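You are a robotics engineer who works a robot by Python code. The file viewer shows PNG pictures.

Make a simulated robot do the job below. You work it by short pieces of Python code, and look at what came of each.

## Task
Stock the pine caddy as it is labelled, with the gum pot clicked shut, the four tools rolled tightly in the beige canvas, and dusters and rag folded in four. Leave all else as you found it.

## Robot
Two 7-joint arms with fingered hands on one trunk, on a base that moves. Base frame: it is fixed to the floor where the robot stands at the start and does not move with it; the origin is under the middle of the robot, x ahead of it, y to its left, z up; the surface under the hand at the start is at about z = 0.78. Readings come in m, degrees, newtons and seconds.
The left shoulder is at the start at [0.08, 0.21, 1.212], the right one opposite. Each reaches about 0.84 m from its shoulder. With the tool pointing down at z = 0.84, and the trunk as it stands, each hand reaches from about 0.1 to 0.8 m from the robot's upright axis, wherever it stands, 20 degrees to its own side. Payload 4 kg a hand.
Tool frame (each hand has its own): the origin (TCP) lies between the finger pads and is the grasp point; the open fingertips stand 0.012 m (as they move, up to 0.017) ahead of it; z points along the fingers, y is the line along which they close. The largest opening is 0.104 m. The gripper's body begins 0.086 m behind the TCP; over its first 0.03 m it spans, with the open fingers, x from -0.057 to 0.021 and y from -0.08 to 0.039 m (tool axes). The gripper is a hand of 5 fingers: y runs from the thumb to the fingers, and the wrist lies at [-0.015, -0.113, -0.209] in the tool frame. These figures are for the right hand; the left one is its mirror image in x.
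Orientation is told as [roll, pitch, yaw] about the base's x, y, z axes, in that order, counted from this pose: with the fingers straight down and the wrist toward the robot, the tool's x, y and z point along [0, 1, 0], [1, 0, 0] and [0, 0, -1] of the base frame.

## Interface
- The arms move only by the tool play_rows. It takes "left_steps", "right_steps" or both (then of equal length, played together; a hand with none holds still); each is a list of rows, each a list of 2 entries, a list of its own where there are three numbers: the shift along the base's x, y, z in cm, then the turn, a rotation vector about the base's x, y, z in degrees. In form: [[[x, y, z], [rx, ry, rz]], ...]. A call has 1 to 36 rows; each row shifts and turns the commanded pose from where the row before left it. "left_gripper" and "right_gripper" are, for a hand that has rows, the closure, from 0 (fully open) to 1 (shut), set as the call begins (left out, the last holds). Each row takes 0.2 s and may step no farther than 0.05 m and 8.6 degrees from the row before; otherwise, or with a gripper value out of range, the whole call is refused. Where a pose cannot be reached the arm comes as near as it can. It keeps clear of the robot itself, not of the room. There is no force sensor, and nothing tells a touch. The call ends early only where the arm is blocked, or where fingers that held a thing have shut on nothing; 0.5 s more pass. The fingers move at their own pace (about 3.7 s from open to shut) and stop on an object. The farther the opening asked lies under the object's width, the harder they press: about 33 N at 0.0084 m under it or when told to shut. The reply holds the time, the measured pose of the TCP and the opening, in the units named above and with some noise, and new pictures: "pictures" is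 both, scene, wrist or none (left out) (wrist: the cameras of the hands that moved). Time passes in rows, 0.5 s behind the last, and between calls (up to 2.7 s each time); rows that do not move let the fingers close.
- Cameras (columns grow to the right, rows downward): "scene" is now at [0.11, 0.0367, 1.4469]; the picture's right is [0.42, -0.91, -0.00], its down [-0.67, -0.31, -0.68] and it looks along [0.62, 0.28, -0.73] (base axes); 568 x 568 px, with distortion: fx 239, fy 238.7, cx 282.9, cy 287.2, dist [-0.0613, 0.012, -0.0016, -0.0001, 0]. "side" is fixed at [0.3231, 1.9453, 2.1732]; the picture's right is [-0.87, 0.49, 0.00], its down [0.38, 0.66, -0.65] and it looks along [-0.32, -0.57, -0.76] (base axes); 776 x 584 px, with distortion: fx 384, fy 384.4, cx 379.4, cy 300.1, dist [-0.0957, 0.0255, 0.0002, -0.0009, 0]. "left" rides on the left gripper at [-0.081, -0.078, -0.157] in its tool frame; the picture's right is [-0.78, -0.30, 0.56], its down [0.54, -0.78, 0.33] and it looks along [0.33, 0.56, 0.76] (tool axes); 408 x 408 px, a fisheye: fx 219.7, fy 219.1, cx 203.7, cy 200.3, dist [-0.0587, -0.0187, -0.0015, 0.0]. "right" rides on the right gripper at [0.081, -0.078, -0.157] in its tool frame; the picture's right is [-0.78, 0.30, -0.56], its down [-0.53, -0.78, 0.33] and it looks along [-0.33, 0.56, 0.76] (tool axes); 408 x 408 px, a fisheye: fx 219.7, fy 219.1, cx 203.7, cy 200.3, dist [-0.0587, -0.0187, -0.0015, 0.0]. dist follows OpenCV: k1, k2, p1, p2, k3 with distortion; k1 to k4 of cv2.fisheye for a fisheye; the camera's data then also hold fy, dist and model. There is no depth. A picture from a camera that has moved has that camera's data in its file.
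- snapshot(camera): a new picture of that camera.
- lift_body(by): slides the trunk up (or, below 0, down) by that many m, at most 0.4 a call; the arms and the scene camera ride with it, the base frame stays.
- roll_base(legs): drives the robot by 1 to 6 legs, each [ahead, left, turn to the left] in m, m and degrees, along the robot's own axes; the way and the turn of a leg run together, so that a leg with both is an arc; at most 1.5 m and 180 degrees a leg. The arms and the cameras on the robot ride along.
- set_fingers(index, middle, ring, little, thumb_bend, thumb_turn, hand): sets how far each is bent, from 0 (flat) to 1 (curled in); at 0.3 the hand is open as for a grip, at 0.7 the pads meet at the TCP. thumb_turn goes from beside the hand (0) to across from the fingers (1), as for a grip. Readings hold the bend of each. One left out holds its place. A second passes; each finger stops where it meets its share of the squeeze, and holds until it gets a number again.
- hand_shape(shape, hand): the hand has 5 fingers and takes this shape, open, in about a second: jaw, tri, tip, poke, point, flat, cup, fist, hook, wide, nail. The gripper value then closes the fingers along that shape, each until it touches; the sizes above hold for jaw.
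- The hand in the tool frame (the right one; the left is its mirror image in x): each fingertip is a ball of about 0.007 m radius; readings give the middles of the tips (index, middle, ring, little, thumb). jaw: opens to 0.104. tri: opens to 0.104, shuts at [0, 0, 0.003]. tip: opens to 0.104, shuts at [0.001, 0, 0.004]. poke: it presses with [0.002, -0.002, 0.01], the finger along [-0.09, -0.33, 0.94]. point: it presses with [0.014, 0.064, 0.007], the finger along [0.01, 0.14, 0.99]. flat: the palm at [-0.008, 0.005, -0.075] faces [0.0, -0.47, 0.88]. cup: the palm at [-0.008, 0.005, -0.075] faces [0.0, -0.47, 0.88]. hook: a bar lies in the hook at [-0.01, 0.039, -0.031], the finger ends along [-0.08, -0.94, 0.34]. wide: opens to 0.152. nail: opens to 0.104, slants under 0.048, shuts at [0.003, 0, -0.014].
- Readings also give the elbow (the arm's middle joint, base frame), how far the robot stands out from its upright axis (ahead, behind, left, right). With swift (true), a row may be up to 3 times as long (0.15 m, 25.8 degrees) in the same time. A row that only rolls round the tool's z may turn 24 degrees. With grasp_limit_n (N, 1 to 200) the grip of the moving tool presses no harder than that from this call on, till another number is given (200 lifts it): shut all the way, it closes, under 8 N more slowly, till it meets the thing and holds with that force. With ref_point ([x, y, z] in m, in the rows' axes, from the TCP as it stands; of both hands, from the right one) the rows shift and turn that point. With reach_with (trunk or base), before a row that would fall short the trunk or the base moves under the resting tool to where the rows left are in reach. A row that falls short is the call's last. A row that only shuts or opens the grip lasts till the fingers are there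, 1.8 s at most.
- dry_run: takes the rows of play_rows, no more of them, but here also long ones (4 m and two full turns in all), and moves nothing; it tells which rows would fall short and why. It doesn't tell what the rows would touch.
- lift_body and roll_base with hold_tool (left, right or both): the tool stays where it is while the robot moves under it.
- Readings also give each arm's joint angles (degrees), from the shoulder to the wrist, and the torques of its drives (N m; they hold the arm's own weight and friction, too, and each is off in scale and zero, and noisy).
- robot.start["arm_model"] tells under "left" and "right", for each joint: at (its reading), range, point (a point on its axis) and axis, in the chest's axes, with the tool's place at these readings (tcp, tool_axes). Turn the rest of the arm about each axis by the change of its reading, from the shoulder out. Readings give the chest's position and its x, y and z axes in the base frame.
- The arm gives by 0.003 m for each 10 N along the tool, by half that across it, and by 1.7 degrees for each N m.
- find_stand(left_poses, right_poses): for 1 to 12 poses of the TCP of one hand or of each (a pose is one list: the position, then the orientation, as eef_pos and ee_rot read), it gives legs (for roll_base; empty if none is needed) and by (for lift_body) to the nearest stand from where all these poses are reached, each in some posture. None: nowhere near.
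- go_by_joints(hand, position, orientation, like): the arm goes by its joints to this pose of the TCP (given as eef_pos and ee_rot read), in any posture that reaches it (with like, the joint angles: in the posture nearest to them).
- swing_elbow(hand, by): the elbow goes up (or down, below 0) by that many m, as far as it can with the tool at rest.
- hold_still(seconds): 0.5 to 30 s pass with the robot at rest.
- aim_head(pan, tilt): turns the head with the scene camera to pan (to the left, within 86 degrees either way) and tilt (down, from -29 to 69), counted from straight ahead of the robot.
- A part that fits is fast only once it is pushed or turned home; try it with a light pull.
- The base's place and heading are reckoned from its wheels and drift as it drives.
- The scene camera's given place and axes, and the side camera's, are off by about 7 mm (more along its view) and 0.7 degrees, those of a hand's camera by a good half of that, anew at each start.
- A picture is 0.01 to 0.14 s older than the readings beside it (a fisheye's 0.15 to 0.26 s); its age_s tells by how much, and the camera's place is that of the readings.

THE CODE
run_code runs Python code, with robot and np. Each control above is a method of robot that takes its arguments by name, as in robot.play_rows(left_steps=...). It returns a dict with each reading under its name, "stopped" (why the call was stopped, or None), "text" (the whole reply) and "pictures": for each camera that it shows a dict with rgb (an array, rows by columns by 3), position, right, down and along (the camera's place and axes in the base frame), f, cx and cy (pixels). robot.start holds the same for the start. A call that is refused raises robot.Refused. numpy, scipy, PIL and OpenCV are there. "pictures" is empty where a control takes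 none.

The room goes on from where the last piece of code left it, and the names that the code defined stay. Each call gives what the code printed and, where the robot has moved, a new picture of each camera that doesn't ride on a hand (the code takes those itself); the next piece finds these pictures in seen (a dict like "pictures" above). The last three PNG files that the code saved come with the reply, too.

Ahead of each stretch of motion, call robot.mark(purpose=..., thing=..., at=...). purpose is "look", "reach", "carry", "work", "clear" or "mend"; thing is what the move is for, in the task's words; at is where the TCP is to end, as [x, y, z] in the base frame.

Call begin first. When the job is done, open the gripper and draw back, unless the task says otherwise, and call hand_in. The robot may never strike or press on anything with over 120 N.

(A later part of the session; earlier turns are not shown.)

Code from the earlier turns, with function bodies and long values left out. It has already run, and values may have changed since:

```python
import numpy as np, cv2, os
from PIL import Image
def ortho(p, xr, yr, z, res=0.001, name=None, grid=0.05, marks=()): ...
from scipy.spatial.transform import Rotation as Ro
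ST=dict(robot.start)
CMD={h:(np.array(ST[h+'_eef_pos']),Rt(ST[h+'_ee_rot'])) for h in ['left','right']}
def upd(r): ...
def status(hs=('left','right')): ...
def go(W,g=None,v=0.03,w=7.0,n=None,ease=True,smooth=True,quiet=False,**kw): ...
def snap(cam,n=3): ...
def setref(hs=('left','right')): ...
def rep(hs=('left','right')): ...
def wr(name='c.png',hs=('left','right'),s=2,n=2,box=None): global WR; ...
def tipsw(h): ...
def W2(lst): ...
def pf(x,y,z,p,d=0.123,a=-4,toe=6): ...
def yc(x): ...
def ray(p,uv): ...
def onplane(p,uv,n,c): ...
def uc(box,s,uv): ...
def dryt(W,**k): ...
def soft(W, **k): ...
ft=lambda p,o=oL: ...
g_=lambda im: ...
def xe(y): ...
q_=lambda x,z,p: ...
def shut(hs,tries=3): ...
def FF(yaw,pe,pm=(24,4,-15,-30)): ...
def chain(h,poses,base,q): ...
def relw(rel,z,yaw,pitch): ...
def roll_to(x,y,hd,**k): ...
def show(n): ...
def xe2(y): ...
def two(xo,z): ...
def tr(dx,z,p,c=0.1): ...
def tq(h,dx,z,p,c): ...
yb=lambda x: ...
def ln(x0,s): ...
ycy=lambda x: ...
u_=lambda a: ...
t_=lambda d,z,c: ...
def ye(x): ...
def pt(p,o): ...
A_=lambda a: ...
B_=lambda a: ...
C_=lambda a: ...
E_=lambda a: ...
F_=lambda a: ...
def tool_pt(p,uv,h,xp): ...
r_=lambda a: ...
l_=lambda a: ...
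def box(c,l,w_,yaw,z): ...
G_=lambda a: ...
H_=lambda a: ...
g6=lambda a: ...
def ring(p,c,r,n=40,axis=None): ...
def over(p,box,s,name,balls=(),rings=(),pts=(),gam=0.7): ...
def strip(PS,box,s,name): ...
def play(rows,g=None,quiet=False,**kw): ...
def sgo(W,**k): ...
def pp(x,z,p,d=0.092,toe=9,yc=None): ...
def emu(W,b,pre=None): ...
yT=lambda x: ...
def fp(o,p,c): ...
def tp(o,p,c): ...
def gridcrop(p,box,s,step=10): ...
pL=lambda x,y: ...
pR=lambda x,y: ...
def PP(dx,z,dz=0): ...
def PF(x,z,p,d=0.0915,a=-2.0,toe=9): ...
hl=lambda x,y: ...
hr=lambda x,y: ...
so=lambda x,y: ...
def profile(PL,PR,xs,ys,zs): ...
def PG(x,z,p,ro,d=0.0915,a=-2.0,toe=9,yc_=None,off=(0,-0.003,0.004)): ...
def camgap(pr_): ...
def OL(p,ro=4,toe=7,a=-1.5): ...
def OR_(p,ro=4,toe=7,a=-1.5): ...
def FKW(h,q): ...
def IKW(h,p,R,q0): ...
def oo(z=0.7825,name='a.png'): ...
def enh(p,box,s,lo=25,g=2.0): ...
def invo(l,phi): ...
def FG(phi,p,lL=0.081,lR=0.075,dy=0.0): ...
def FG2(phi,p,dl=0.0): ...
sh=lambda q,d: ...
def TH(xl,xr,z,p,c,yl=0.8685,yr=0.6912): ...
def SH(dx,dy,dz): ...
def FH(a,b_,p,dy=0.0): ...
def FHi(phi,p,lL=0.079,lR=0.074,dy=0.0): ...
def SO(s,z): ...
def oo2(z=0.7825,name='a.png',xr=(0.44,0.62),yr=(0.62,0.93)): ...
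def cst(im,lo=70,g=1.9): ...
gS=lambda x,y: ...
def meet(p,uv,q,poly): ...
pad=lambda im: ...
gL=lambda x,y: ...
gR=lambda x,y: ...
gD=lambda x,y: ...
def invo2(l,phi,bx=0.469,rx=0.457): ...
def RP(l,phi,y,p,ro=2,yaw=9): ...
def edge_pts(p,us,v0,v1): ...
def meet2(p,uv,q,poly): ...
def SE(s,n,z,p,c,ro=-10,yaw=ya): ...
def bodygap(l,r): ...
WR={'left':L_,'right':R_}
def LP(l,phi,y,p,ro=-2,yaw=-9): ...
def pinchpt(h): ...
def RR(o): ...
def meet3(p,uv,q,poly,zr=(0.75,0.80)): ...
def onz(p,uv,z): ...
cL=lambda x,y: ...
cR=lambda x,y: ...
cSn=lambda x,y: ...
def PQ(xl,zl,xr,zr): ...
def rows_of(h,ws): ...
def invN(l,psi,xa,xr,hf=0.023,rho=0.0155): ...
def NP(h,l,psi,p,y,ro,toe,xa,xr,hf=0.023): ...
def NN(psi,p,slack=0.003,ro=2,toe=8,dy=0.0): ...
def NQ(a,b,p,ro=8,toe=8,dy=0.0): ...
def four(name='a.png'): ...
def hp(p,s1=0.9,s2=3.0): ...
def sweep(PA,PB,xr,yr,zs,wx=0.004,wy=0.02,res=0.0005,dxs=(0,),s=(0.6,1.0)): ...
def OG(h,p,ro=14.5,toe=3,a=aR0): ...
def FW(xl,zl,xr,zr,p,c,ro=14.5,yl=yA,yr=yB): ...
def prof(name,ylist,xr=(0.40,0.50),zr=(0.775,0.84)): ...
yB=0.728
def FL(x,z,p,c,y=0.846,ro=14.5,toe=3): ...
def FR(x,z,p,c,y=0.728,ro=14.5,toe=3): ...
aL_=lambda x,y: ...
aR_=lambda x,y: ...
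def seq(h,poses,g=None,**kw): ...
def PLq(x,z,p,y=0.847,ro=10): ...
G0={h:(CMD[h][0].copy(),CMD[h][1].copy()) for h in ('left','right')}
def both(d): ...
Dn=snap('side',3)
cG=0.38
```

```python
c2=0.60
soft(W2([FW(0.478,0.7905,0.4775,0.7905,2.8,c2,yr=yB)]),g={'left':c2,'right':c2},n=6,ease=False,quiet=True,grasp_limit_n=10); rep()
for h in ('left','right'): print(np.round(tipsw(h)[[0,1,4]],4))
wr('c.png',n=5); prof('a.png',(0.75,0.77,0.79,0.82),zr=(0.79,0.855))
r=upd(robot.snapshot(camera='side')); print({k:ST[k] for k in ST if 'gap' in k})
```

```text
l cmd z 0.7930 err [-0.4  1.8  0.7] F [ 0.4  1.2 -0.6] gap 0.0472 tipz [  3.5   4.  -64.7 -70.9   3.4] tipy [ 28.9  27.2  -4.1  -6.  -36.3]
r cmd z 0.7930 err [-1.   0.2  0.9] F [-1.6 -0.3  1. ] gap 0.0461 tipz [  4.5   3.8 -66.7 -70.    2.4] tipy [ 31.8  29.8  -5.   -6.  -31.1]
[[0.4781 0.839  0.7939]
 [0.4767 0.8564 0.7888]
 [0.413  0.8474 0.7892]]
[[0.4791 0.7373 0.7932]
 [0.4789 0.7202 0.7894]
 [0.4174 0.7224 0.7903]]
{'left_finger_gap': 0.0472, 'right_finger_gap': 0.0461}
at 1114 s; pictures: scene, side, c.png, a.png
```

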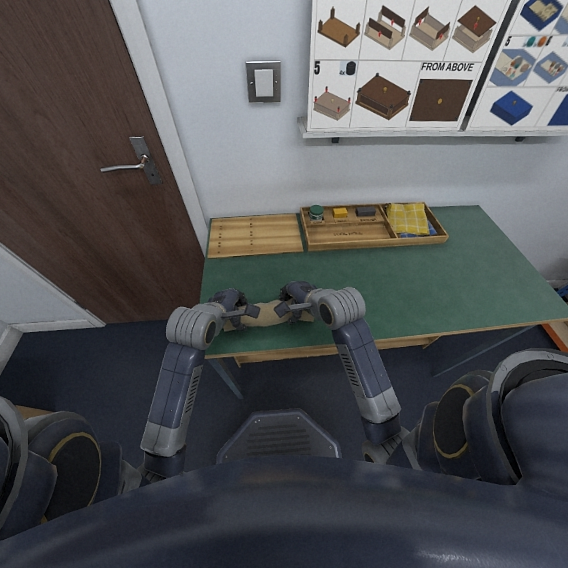

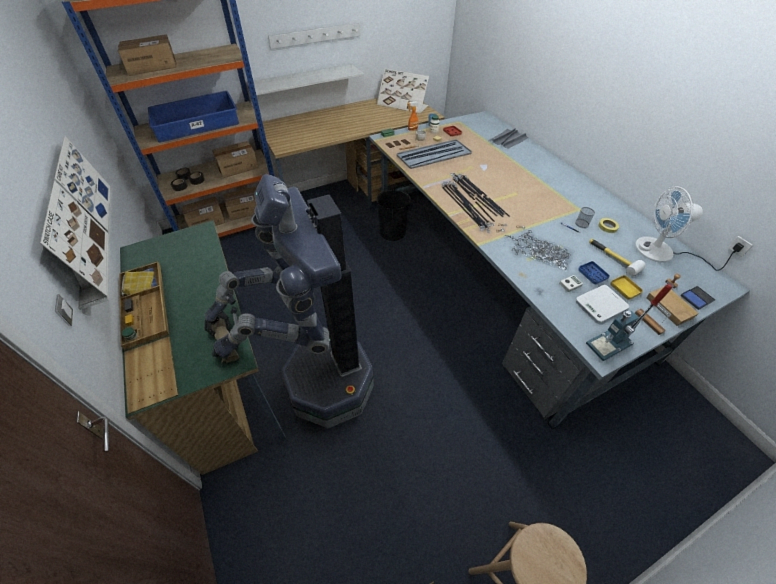

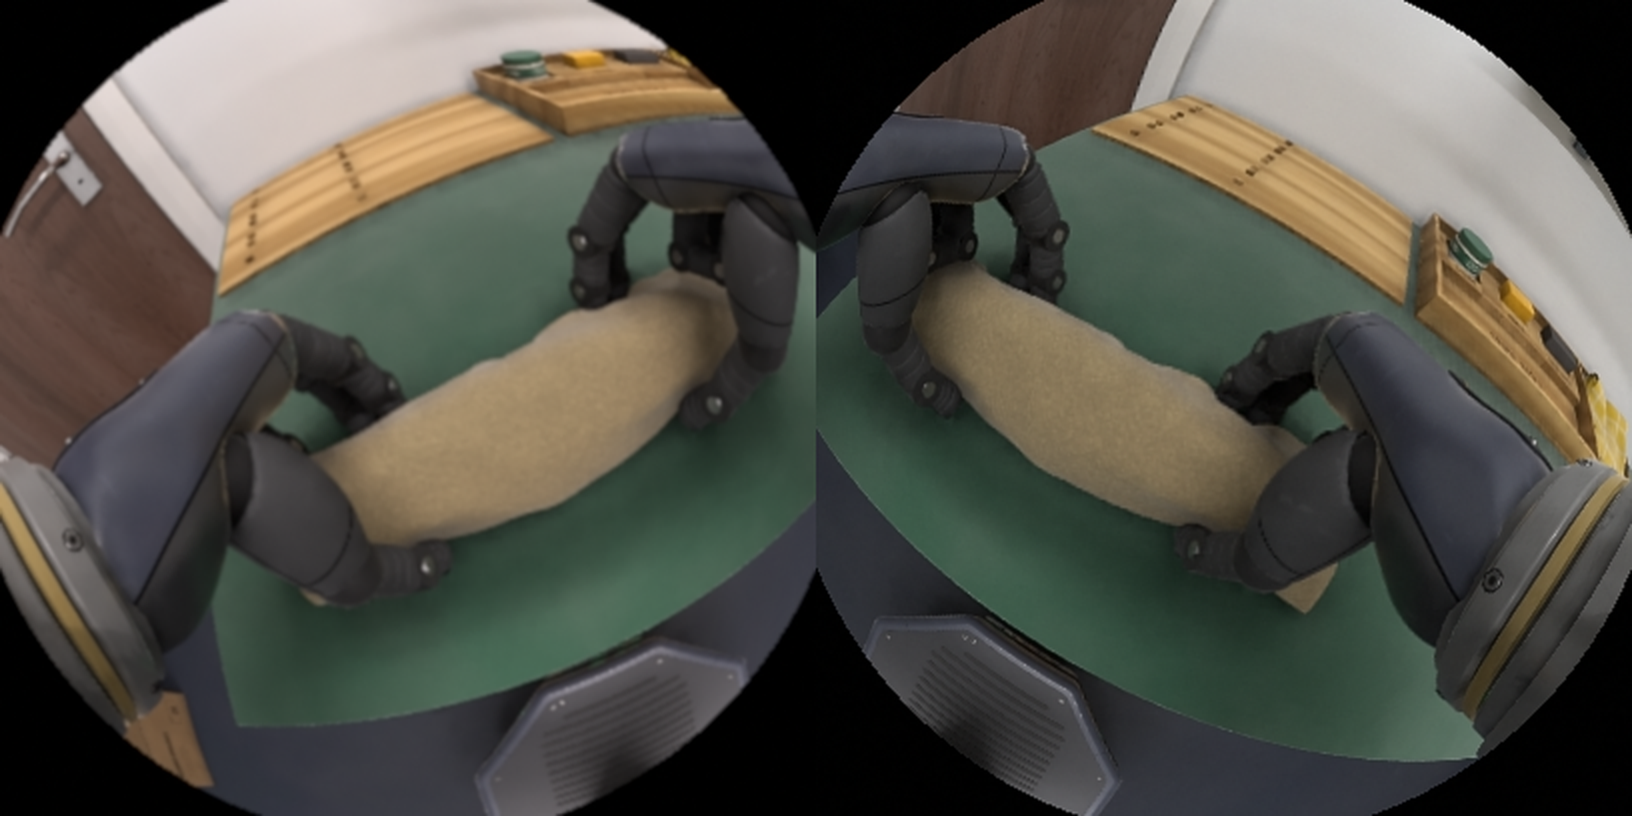

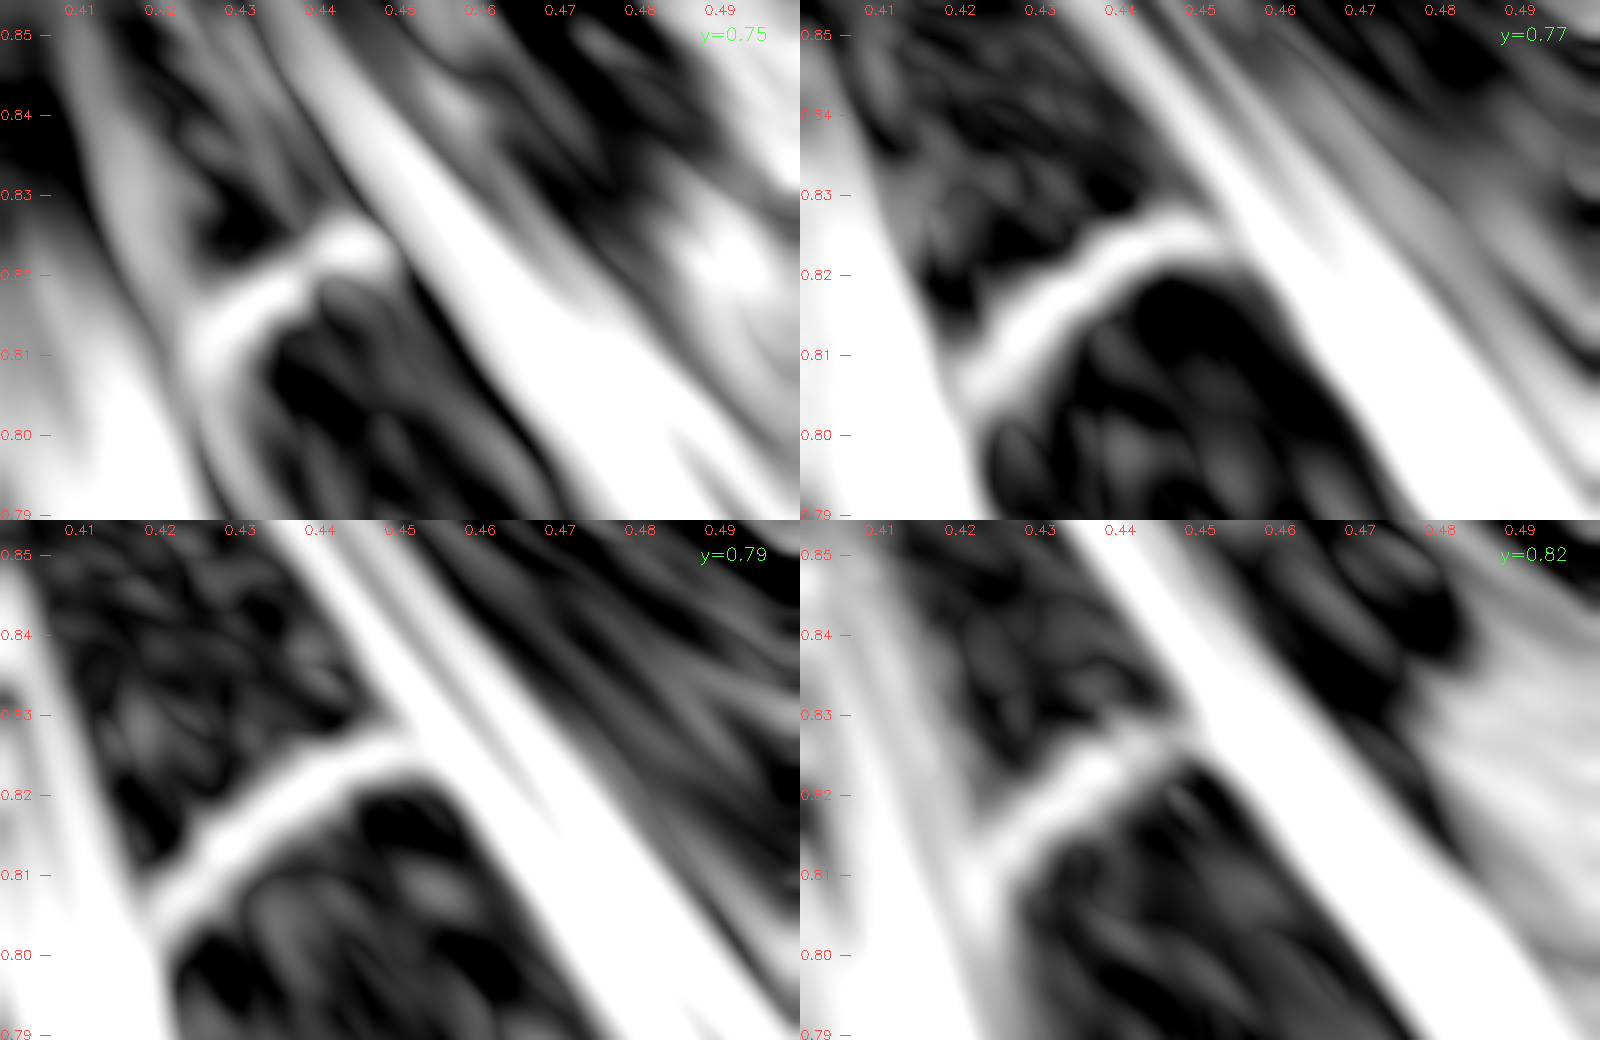

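```python
G0={h:(CMD[h][0].copy(),CMD[h][1].copy()) for h in ('left','right')}
robot.mark(purpose='carry',thing='tool roll',at=[0.727,0.527,0.80])
soft(both([0,0,0.009]),n=5,quiet=True); rep()
wr('c.png',n=5); prof('a.png',(0.75,0.77,0.79,0.82),zr=(0.79,0.855))
```

```text
l cmd z 0.8020 err [-0.1  1.5 -0.2] F [-1.1  0.9 -0.3] gap 0.0475 tipz [  4.5   3.5 -65.7 -70.9   2.1] tipy [ 29.5  27.2  -3.6  -6.  -36. ]
r cmd z 0.8020 err [-0.6 -0.1  0.1] F [ 0.4 -0.6 -1.2] gap 0.0454 tipz [  3.9   3.7 -66.7 -70.    2.4] tipy [ 30.7  29.5  -5.   -6.  -31.1]
at 1115 s; pictures: scene, side, c.png, a.png
```

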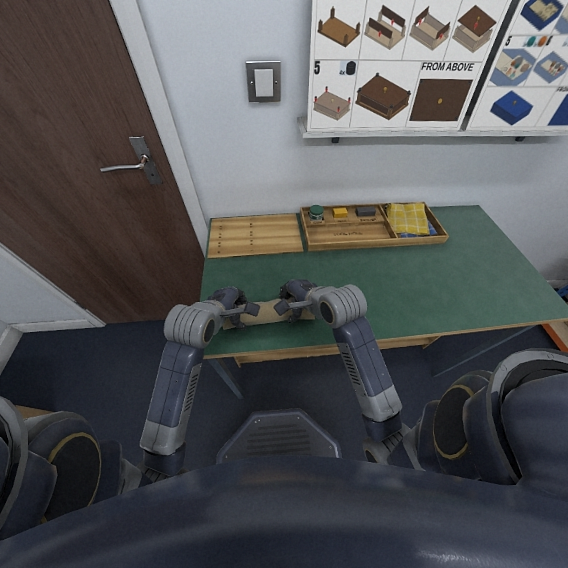

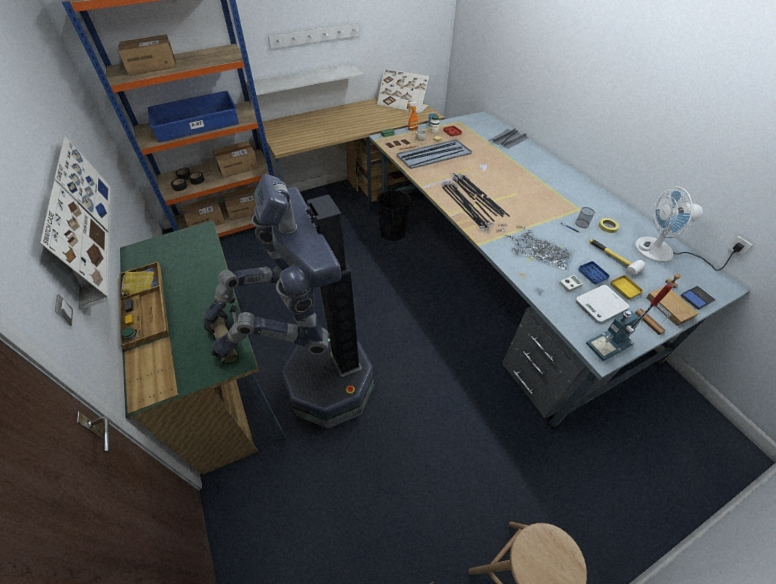

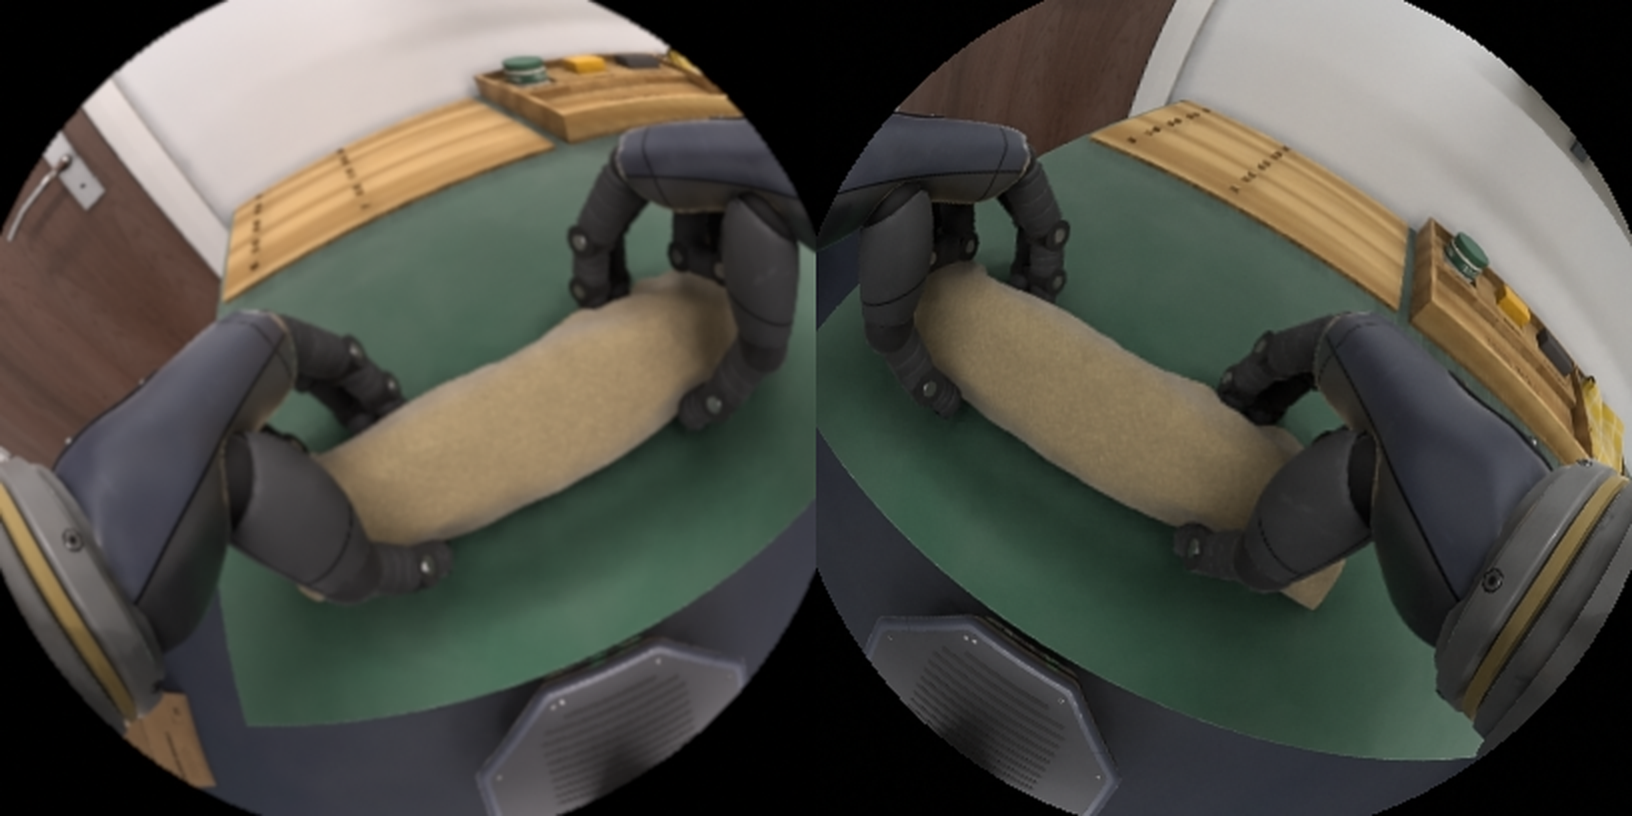

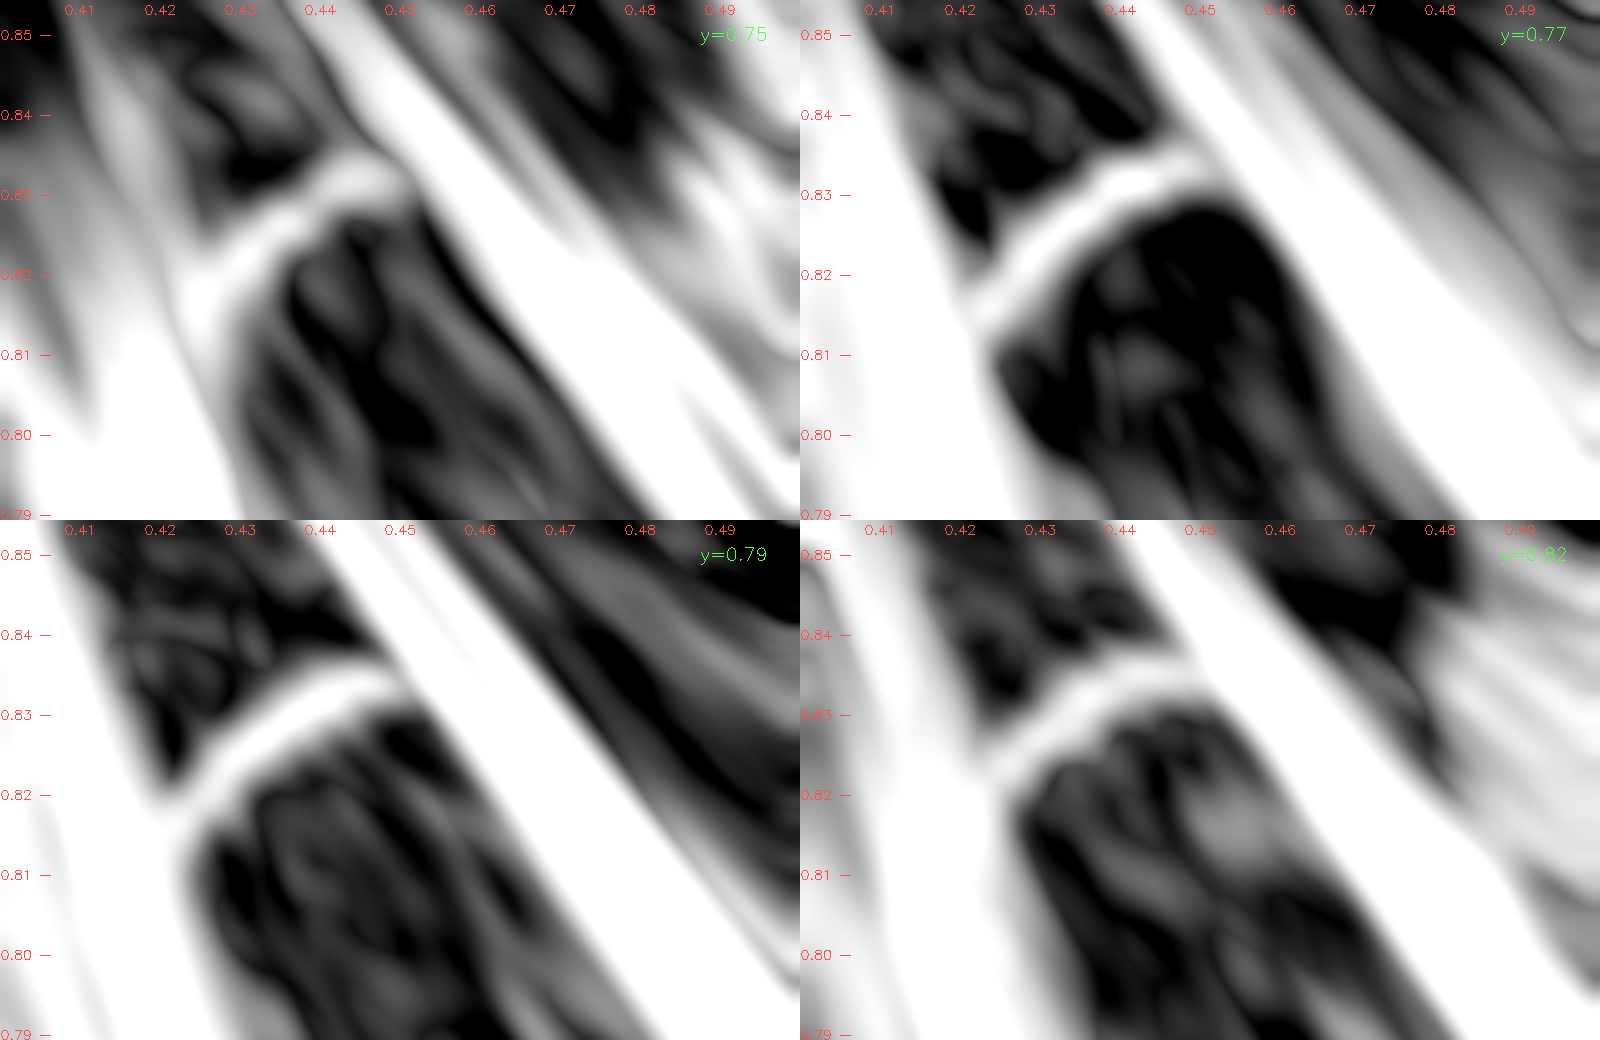

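```python
print({k:ST[k] for k in ST if 'stand' in k or 'robot' in k or 'chest' in k})
cen=(G0['left'][0]+G0['right'][0])/2; print(cen)
def rigid(c,yaw,G=None):
    G=G or G0; c0=(G['left'][0]+G['right'][0])/2; Q=Ro.from_euler('z',yaw,degrees=True).as_matrix()
    return tuple((np.array(c)+Q@(G[h][0]-c0),Q@G[h][1]) for h in ('left','right'))
Wp=W2([rigid((0.55,0.47,0.85),-2),rigid((0.725,0.467,0.85),-3.7),rigid((0.725,0.467,0.80),-3.7)])
for bx in (0.02,0.04,0.06):
    print(bx,emu(Wp,(bx,0.49,1.137)))
S=snap('scene',4)
A=ortho(S,(0.62,0.92),(0.25,0.68),0.817,0.0004,grid=0.02); Image.fromarray(g_(A)).save('a.png')
```

```text
{'robot x, y, heading': [0.0277, 0.8029, -3.1], 'stands out': [0.49, 0.27, 0.28, 0.3], 'chest position': [0.0306, 0.8, 1.1376], 'chest axes': [[0.9984, -0.0569, -0.0016], [0.0569, 0.9984, 0.0], [0.0016, -0.0001, 1.0]]}
[0.4494109  0.78581224 0.79298552]
0.02 every row is in reach
0.04 every row is in reach
0.06 every row is in reach
at 1115 s; pictures: scene, side, a.png
```

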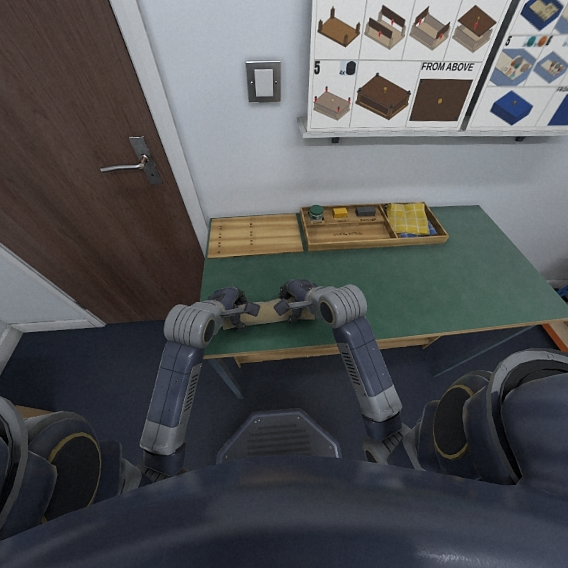

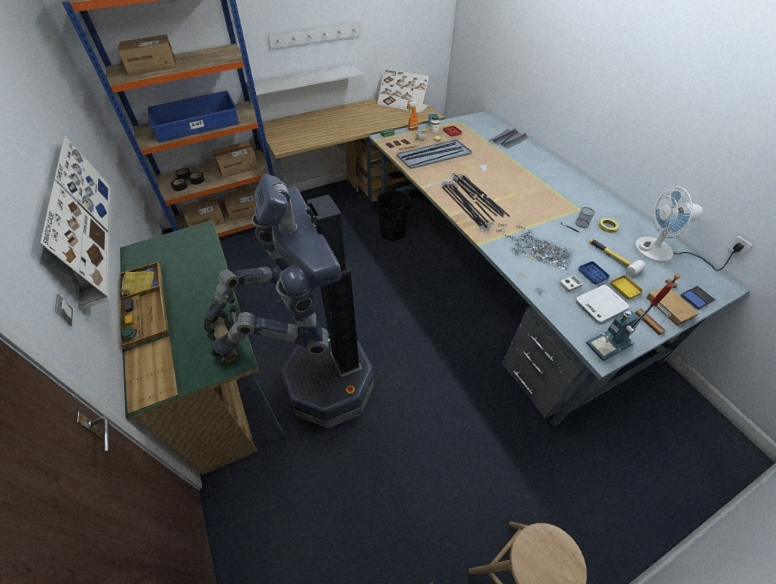

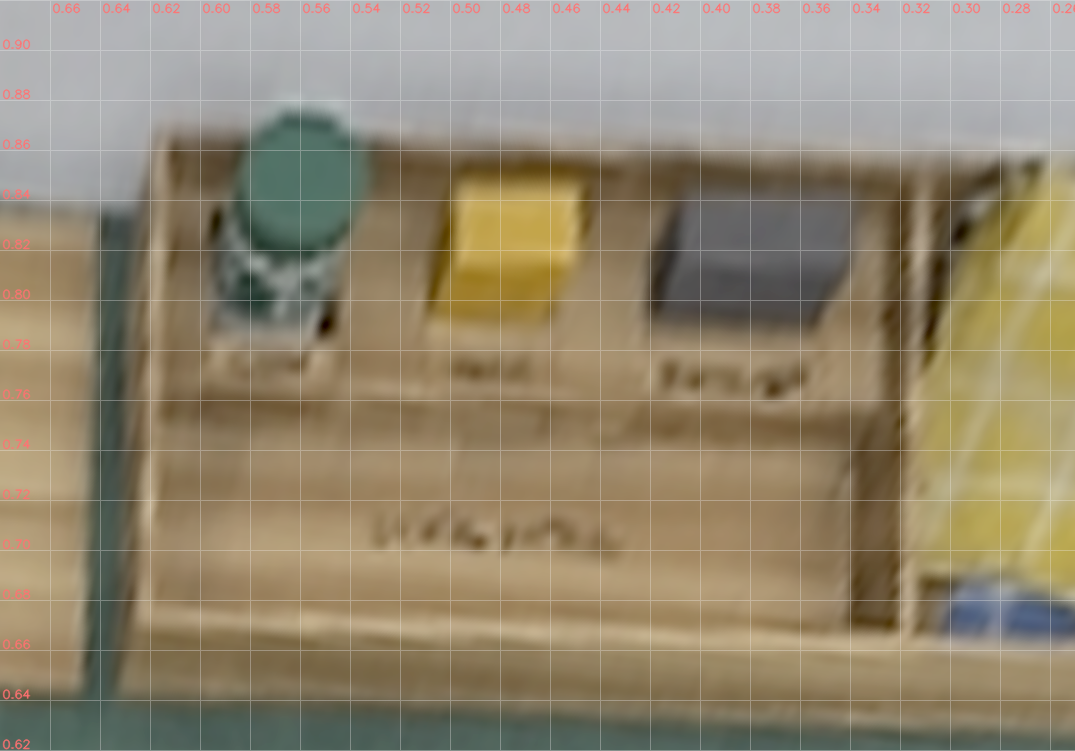

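```python
soft(both([0,0,0.028]),n=6,quiet=True); print(ST['left_finger_gap'],ST['right_finger_gap'])
pre={h:np.array(ST[h+'_eef_pos']) for h in ('left','right')}
roll_to(0.025,0.492,-3.1)
status(); print({h:np.round(np.array(ST[h+'_eef_pos'])-pre[h],4) for h in pre})
wr('c.png',n=3); S=snap('scene',4)
A=ortho(S,(0.62,0.92),(0.25,0.68),0.817,0.0004,grid=0.02); Image.fromarray(g_(A)).save('a.png')
```

```text
0.0475 0.0454
None [0.0221, 0.5045, -3.0]
left pos [0.4464, 0.5501, 0.8216] rot [-14.6, -2.5, -0.2] gap 0.0475 err mm [0. 0. 0.] q [8.4, 0.4, -28.5, 122.1, -3.6, -80.7, 27.0] tq [-0.56, 4.71, -0.12, 5.92, 0.16, 1.14, 0.02]
right pos [0.4459, 0.4256, 0.8213] rot [14.6, -2.6, 5.5] gap 0.0454 err mm [0. 0. 0.] q [27.9, 5.7, -47.6, 118.6, 7.6, -80.5, 18.8] tq [-0.41, 3.79, -0.32, 5.8, 0.32, 1.08, -0.12]
{'left': array([-0.0033, -0.2985,  0.    ]), 'right': array([-0.0031, -0.2986, -0.0003])}
at 1120 s; pictures: scene, side, c.png, a.png
```

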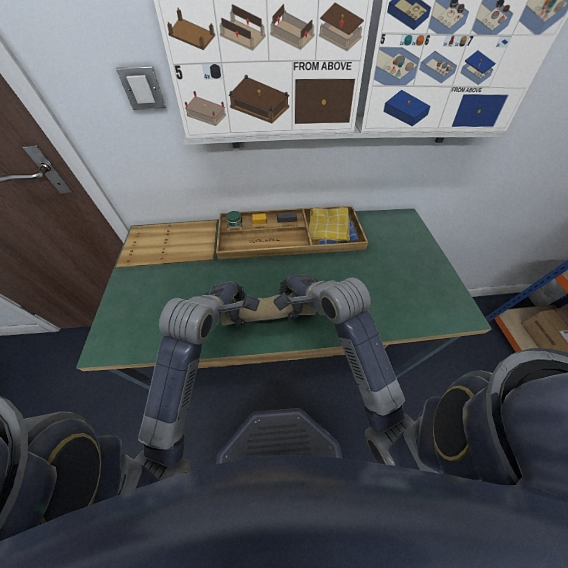

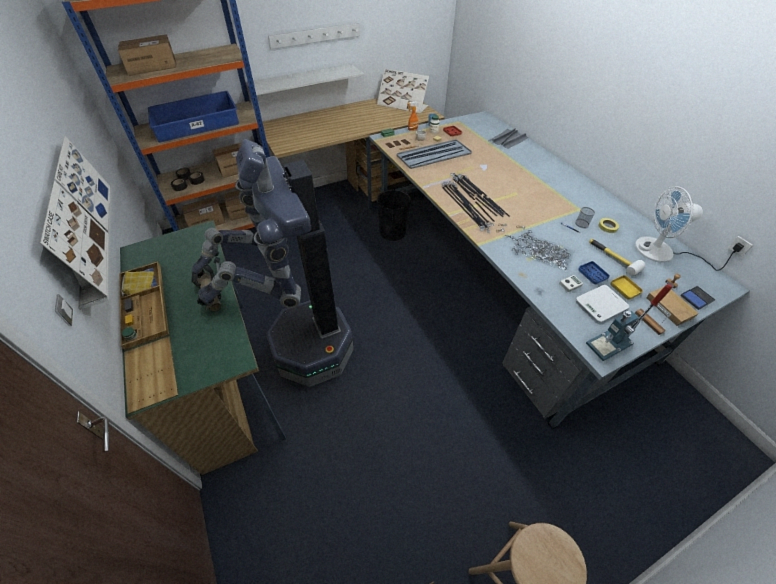

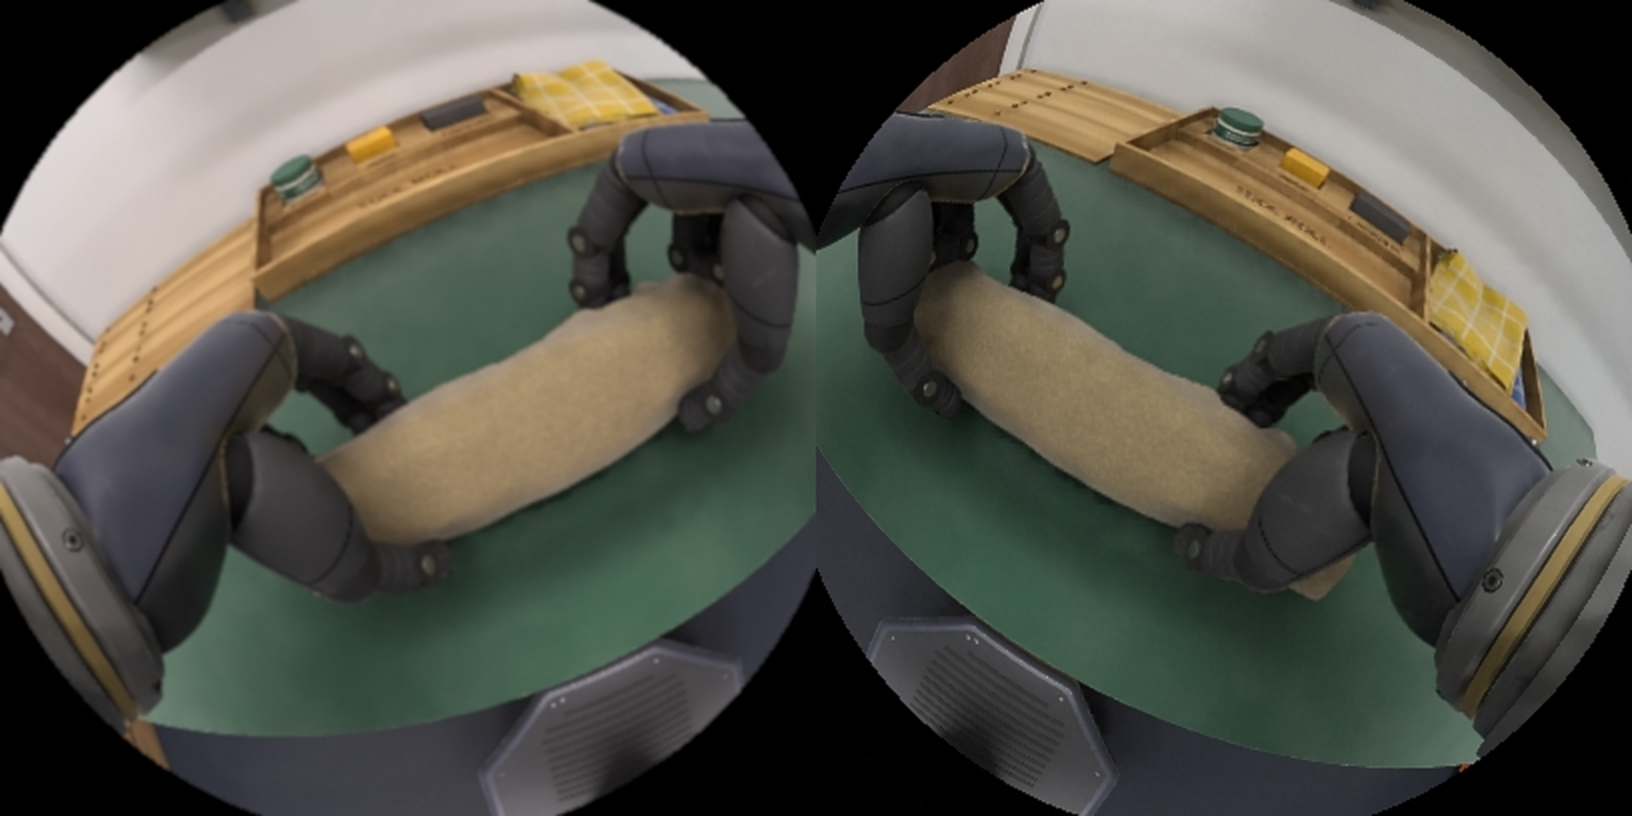

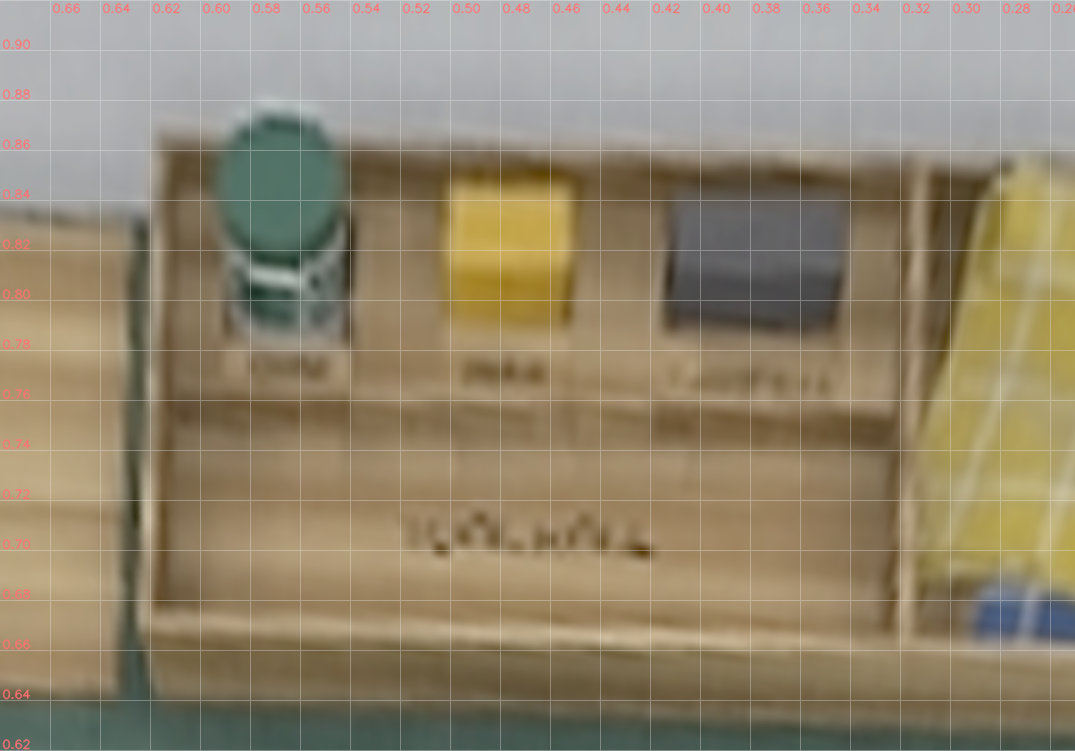

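```python
G1={h:(CMD[h][0].copy(),CMD[h][1].copy()) for h in ('left','right')}
c1_=(G1['left'][0]+G1['right'][0])/2; print(c1_)
for h in ('left','right'): print(np.round(tipsw(h)[[0,1,4]],4))
Wp=W2([rigid((0.52,0.484,0.838),-0.8,G1),rigid((0.62,0.478,0.858),-2,G1),rigid((0.70,0.474,0.858),-3,G1),rigid((0.726,0.474,0.84),-3,G1)])
robot.mark(purpose='carry',thing='tool roll',at=[0.73,0.536,0.80])
sgo(Wp,v=0.018); setref()
wr('c.png',n=4); S=snap('scene',3)
T=[tipsw(h)[i] for h in ('left','right') for i in (0,1,4)]; print(np.round(T,4))
A=[ortho(WR[h],(0.64,0.82),(0.29,0.65),z,0.0004,grid=0.02,marks=T) for z in (0.817,0.803) for h in ('left','right')]
Image.fromarray(g_(np.vstack([np.hstack(A[:2]),np.hstack(A[2:])]))).save('a.png')
```

```text
[0.44615 0.48785 0.82145]
[[0.4759 0.5416 0.8204]
 [0.4738 0.5568 0.8174]
 [0.4109 0.5487 0.8173]]
[[0.4756 0.4382 0.8212]
 [0.4763 0.4205 0.8167]
 [0.415  0.4235 0.8176]]
left pos [0.7299, 0.537, 0.8397] rot [-14.8, -2.5, -3.0] gap 0.0472 err mm [ 0.4  0.8 -0.4] q [1.5, 51.6, -19.8, 56.4, 17.5, -63.6, 20.2] tq [-1.62, 15.17, 1.28, 6.95, 0.42, 1.16, 0.07]
right pos [0.7227, 0.4119, 0.8401] rot [14.7, -2.6, 2.3] gap 0.045 err mm [0.2 0.1 0.2] q [6.2, 55.9, -34.9, 53.5, 29.9, -60.1, 20.9] tq [-1.16, 15.9, 2.21, 5.64, 0.35, 1.22, -0.11]
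[[0.7571 0.5262 0.8395]
 [0.7576 0.5423 0.8355]
 [0.6944 0.5373 0.8355]
 [0.753  0.4228 0.84  ]
 [0.7527 0.4051 0.8355]
 [0.6917 0.4116 0.8364]]
at 1124 s; pictures: scene, side, c.png, a.png
```

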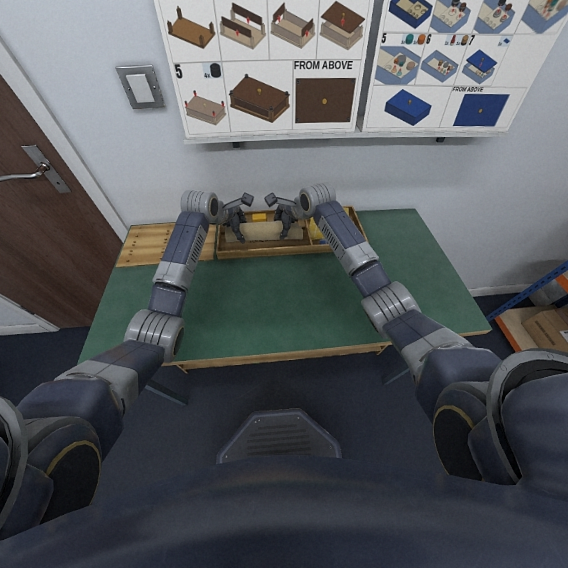

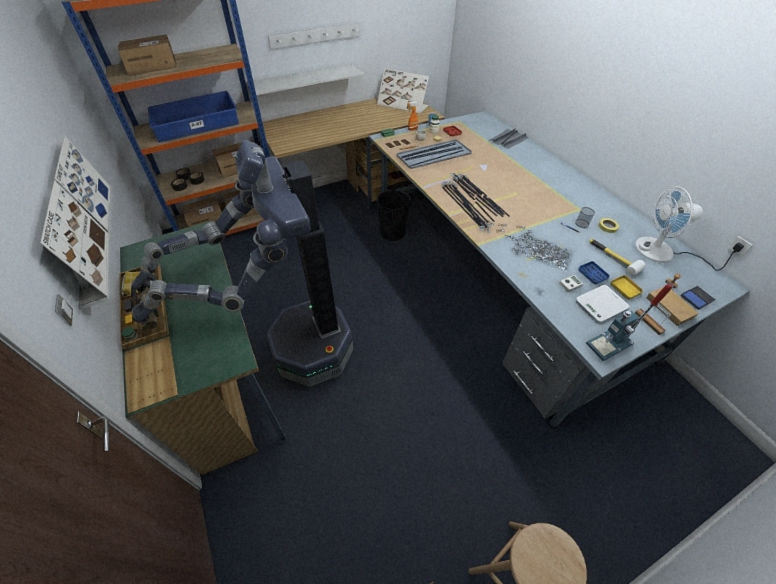

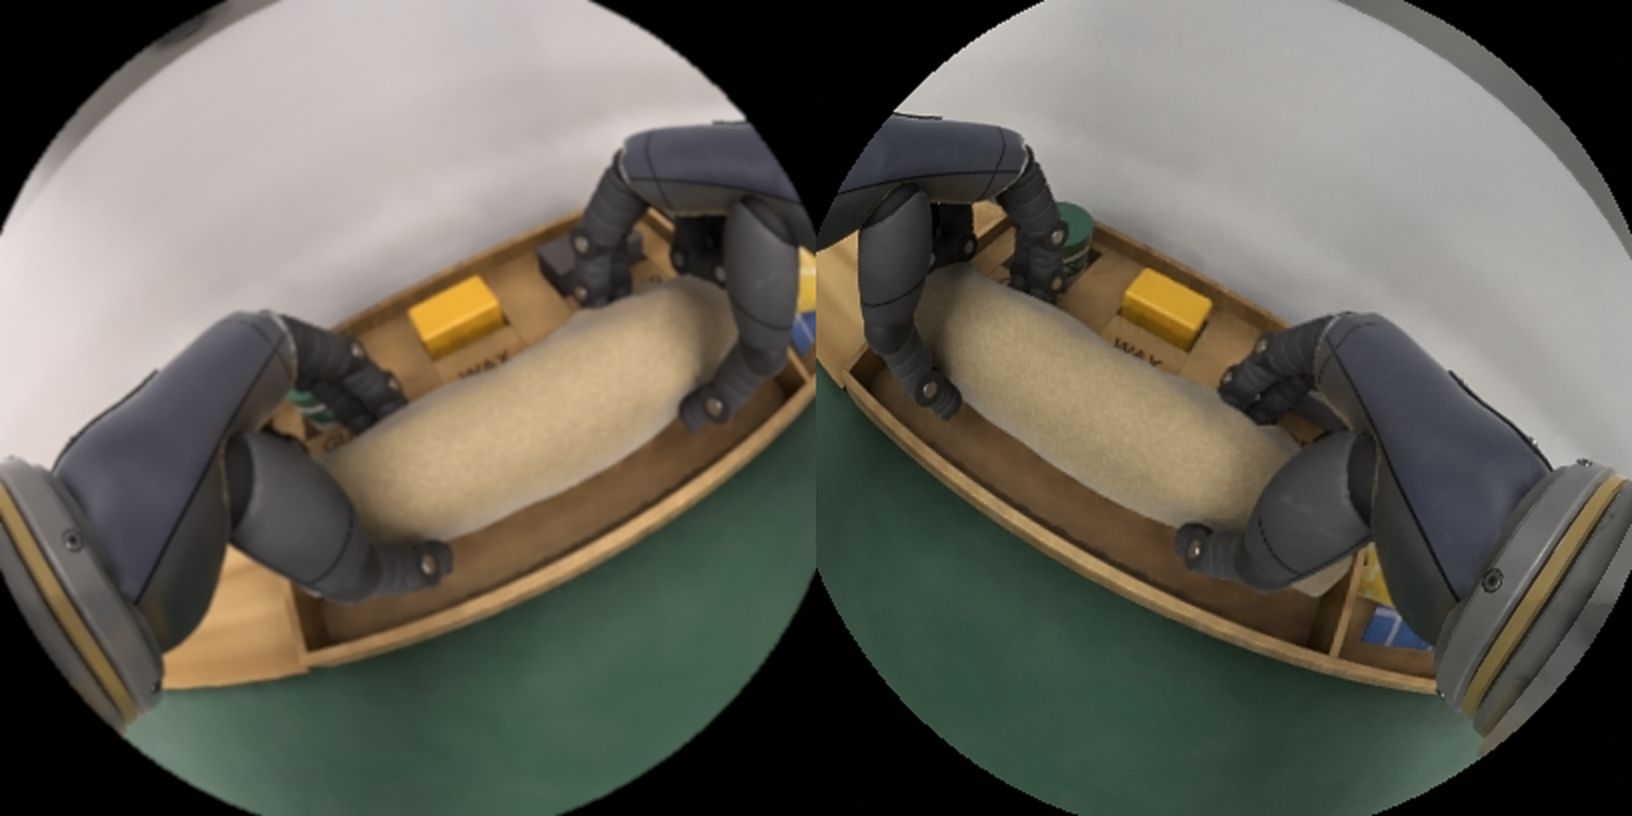

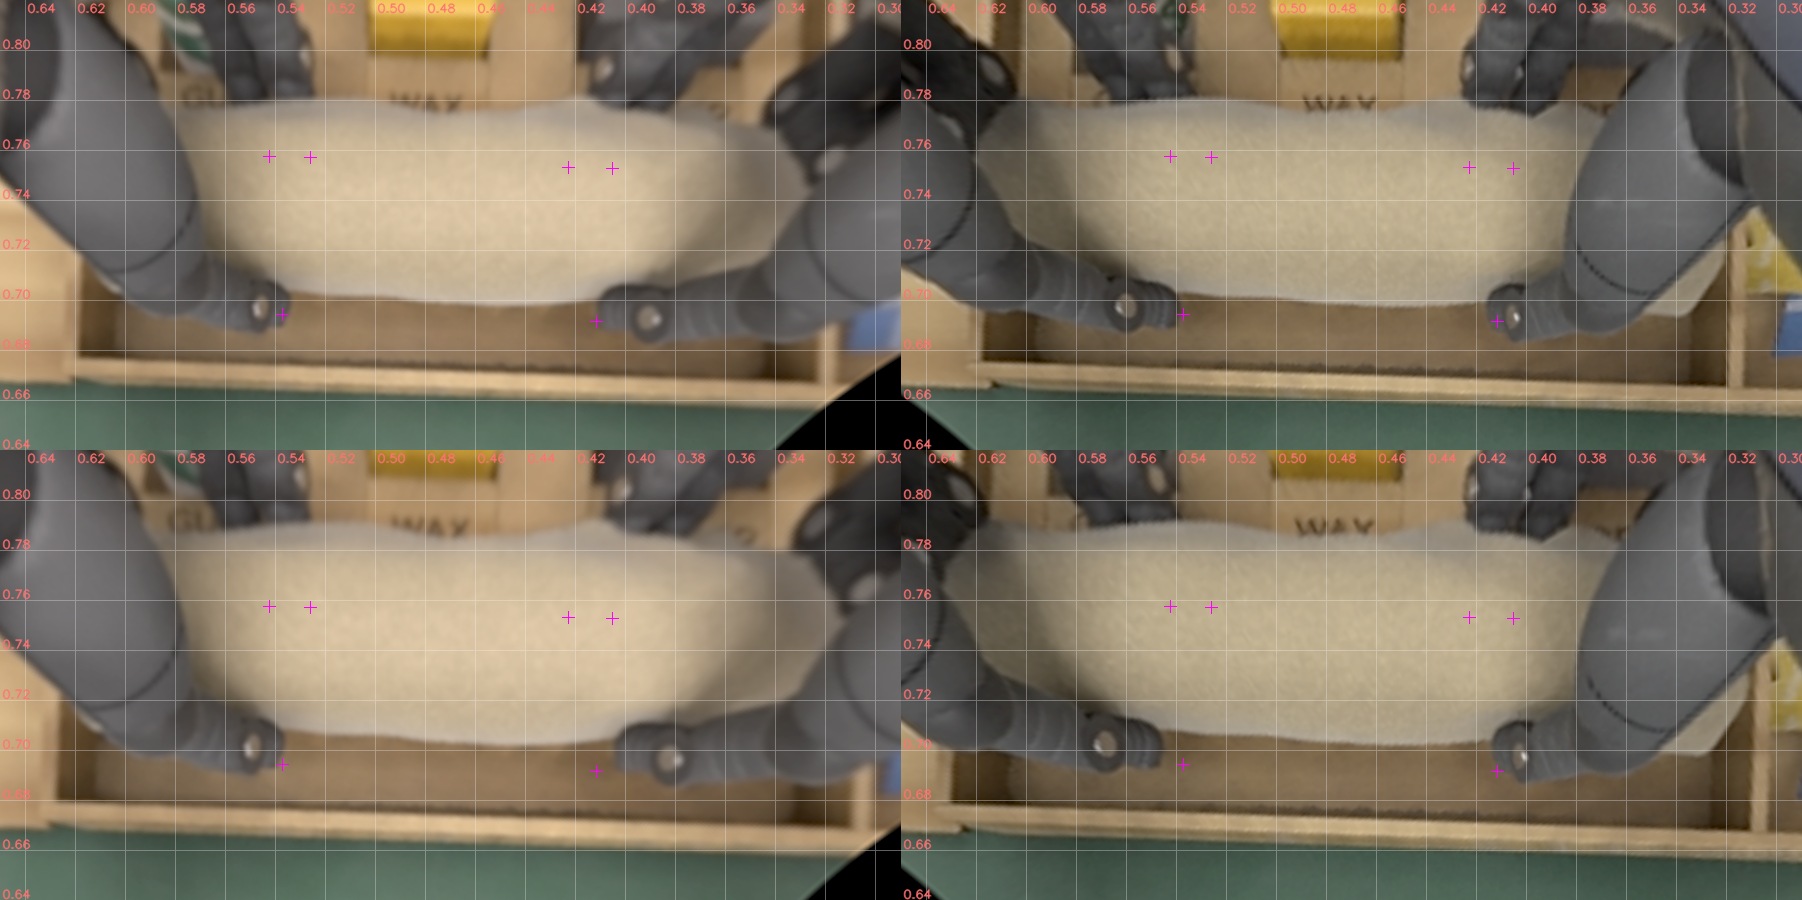

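```python
sgo(W2([rigid((0.7245,0.474,0.822),-3,G1),rigid((0.7255,0.474,0.811),-3,G1),rigid((0.729,0.474,0.8035),-3,G1)]),v=0.005,quiet=True); rep(); setref()
go(W2([rigid((0.729,0.474,0.8003),-3,G1)]),n=3,quiet=True); rep()
for h in ('left','right'): print(np.round(tipsw(h)[[0,1,4]],4))
wr('c.png',n=3)
```

```text
l cmd z 0.8036 err [ 0.2  0.9 -0. ] F [ 0.5 -0.5 -1. ] gap 0.0472 tipz [  4.1   3.5 -65.7 -70.9   3. ] tipy [ 28.7  27.2  -3.6  -6.  -35.6]
r cmd z 0.8034 err [-0.1  0.2 -0.2] F [ 1.   0.3 -0.9] gap 0.045 tipz [  3.9   3.7 -66.7 -70.    2.4] tipy [ 30.7  29.5  -5.   -6.  -31.1]
l cmd z 0.8004 err [ 0.3  1.  -0. ] F [-0.3  0.2  0.3] gap 0.0472 tipz [  3.6   3.5 -65.7 -70.9   3. ] tipy [ 28.9  27.2  -3.6  -6.  -35.6]
r cmd z 0.8002 err [0.  0.2 0.4] F [1.  0.5 0.8] gap 0.045 tipz [  3.9   3.7 -66.7 -70.    2.4] tipy [ 30.7  29.5  -5.   -6.  -31.1]
[[0.7612 0.5258 0.8006]
 [0.7605 0.5425 0.7962]
 [0.6973 0.5375 0.7961]]
[[0.7558 0.4229 0.8006]
 [0.7555 0.4052 0.7961]
 [0.6945 0.4117 0.7969]]
at 1127 s; pictures: scene, side, c.png
```

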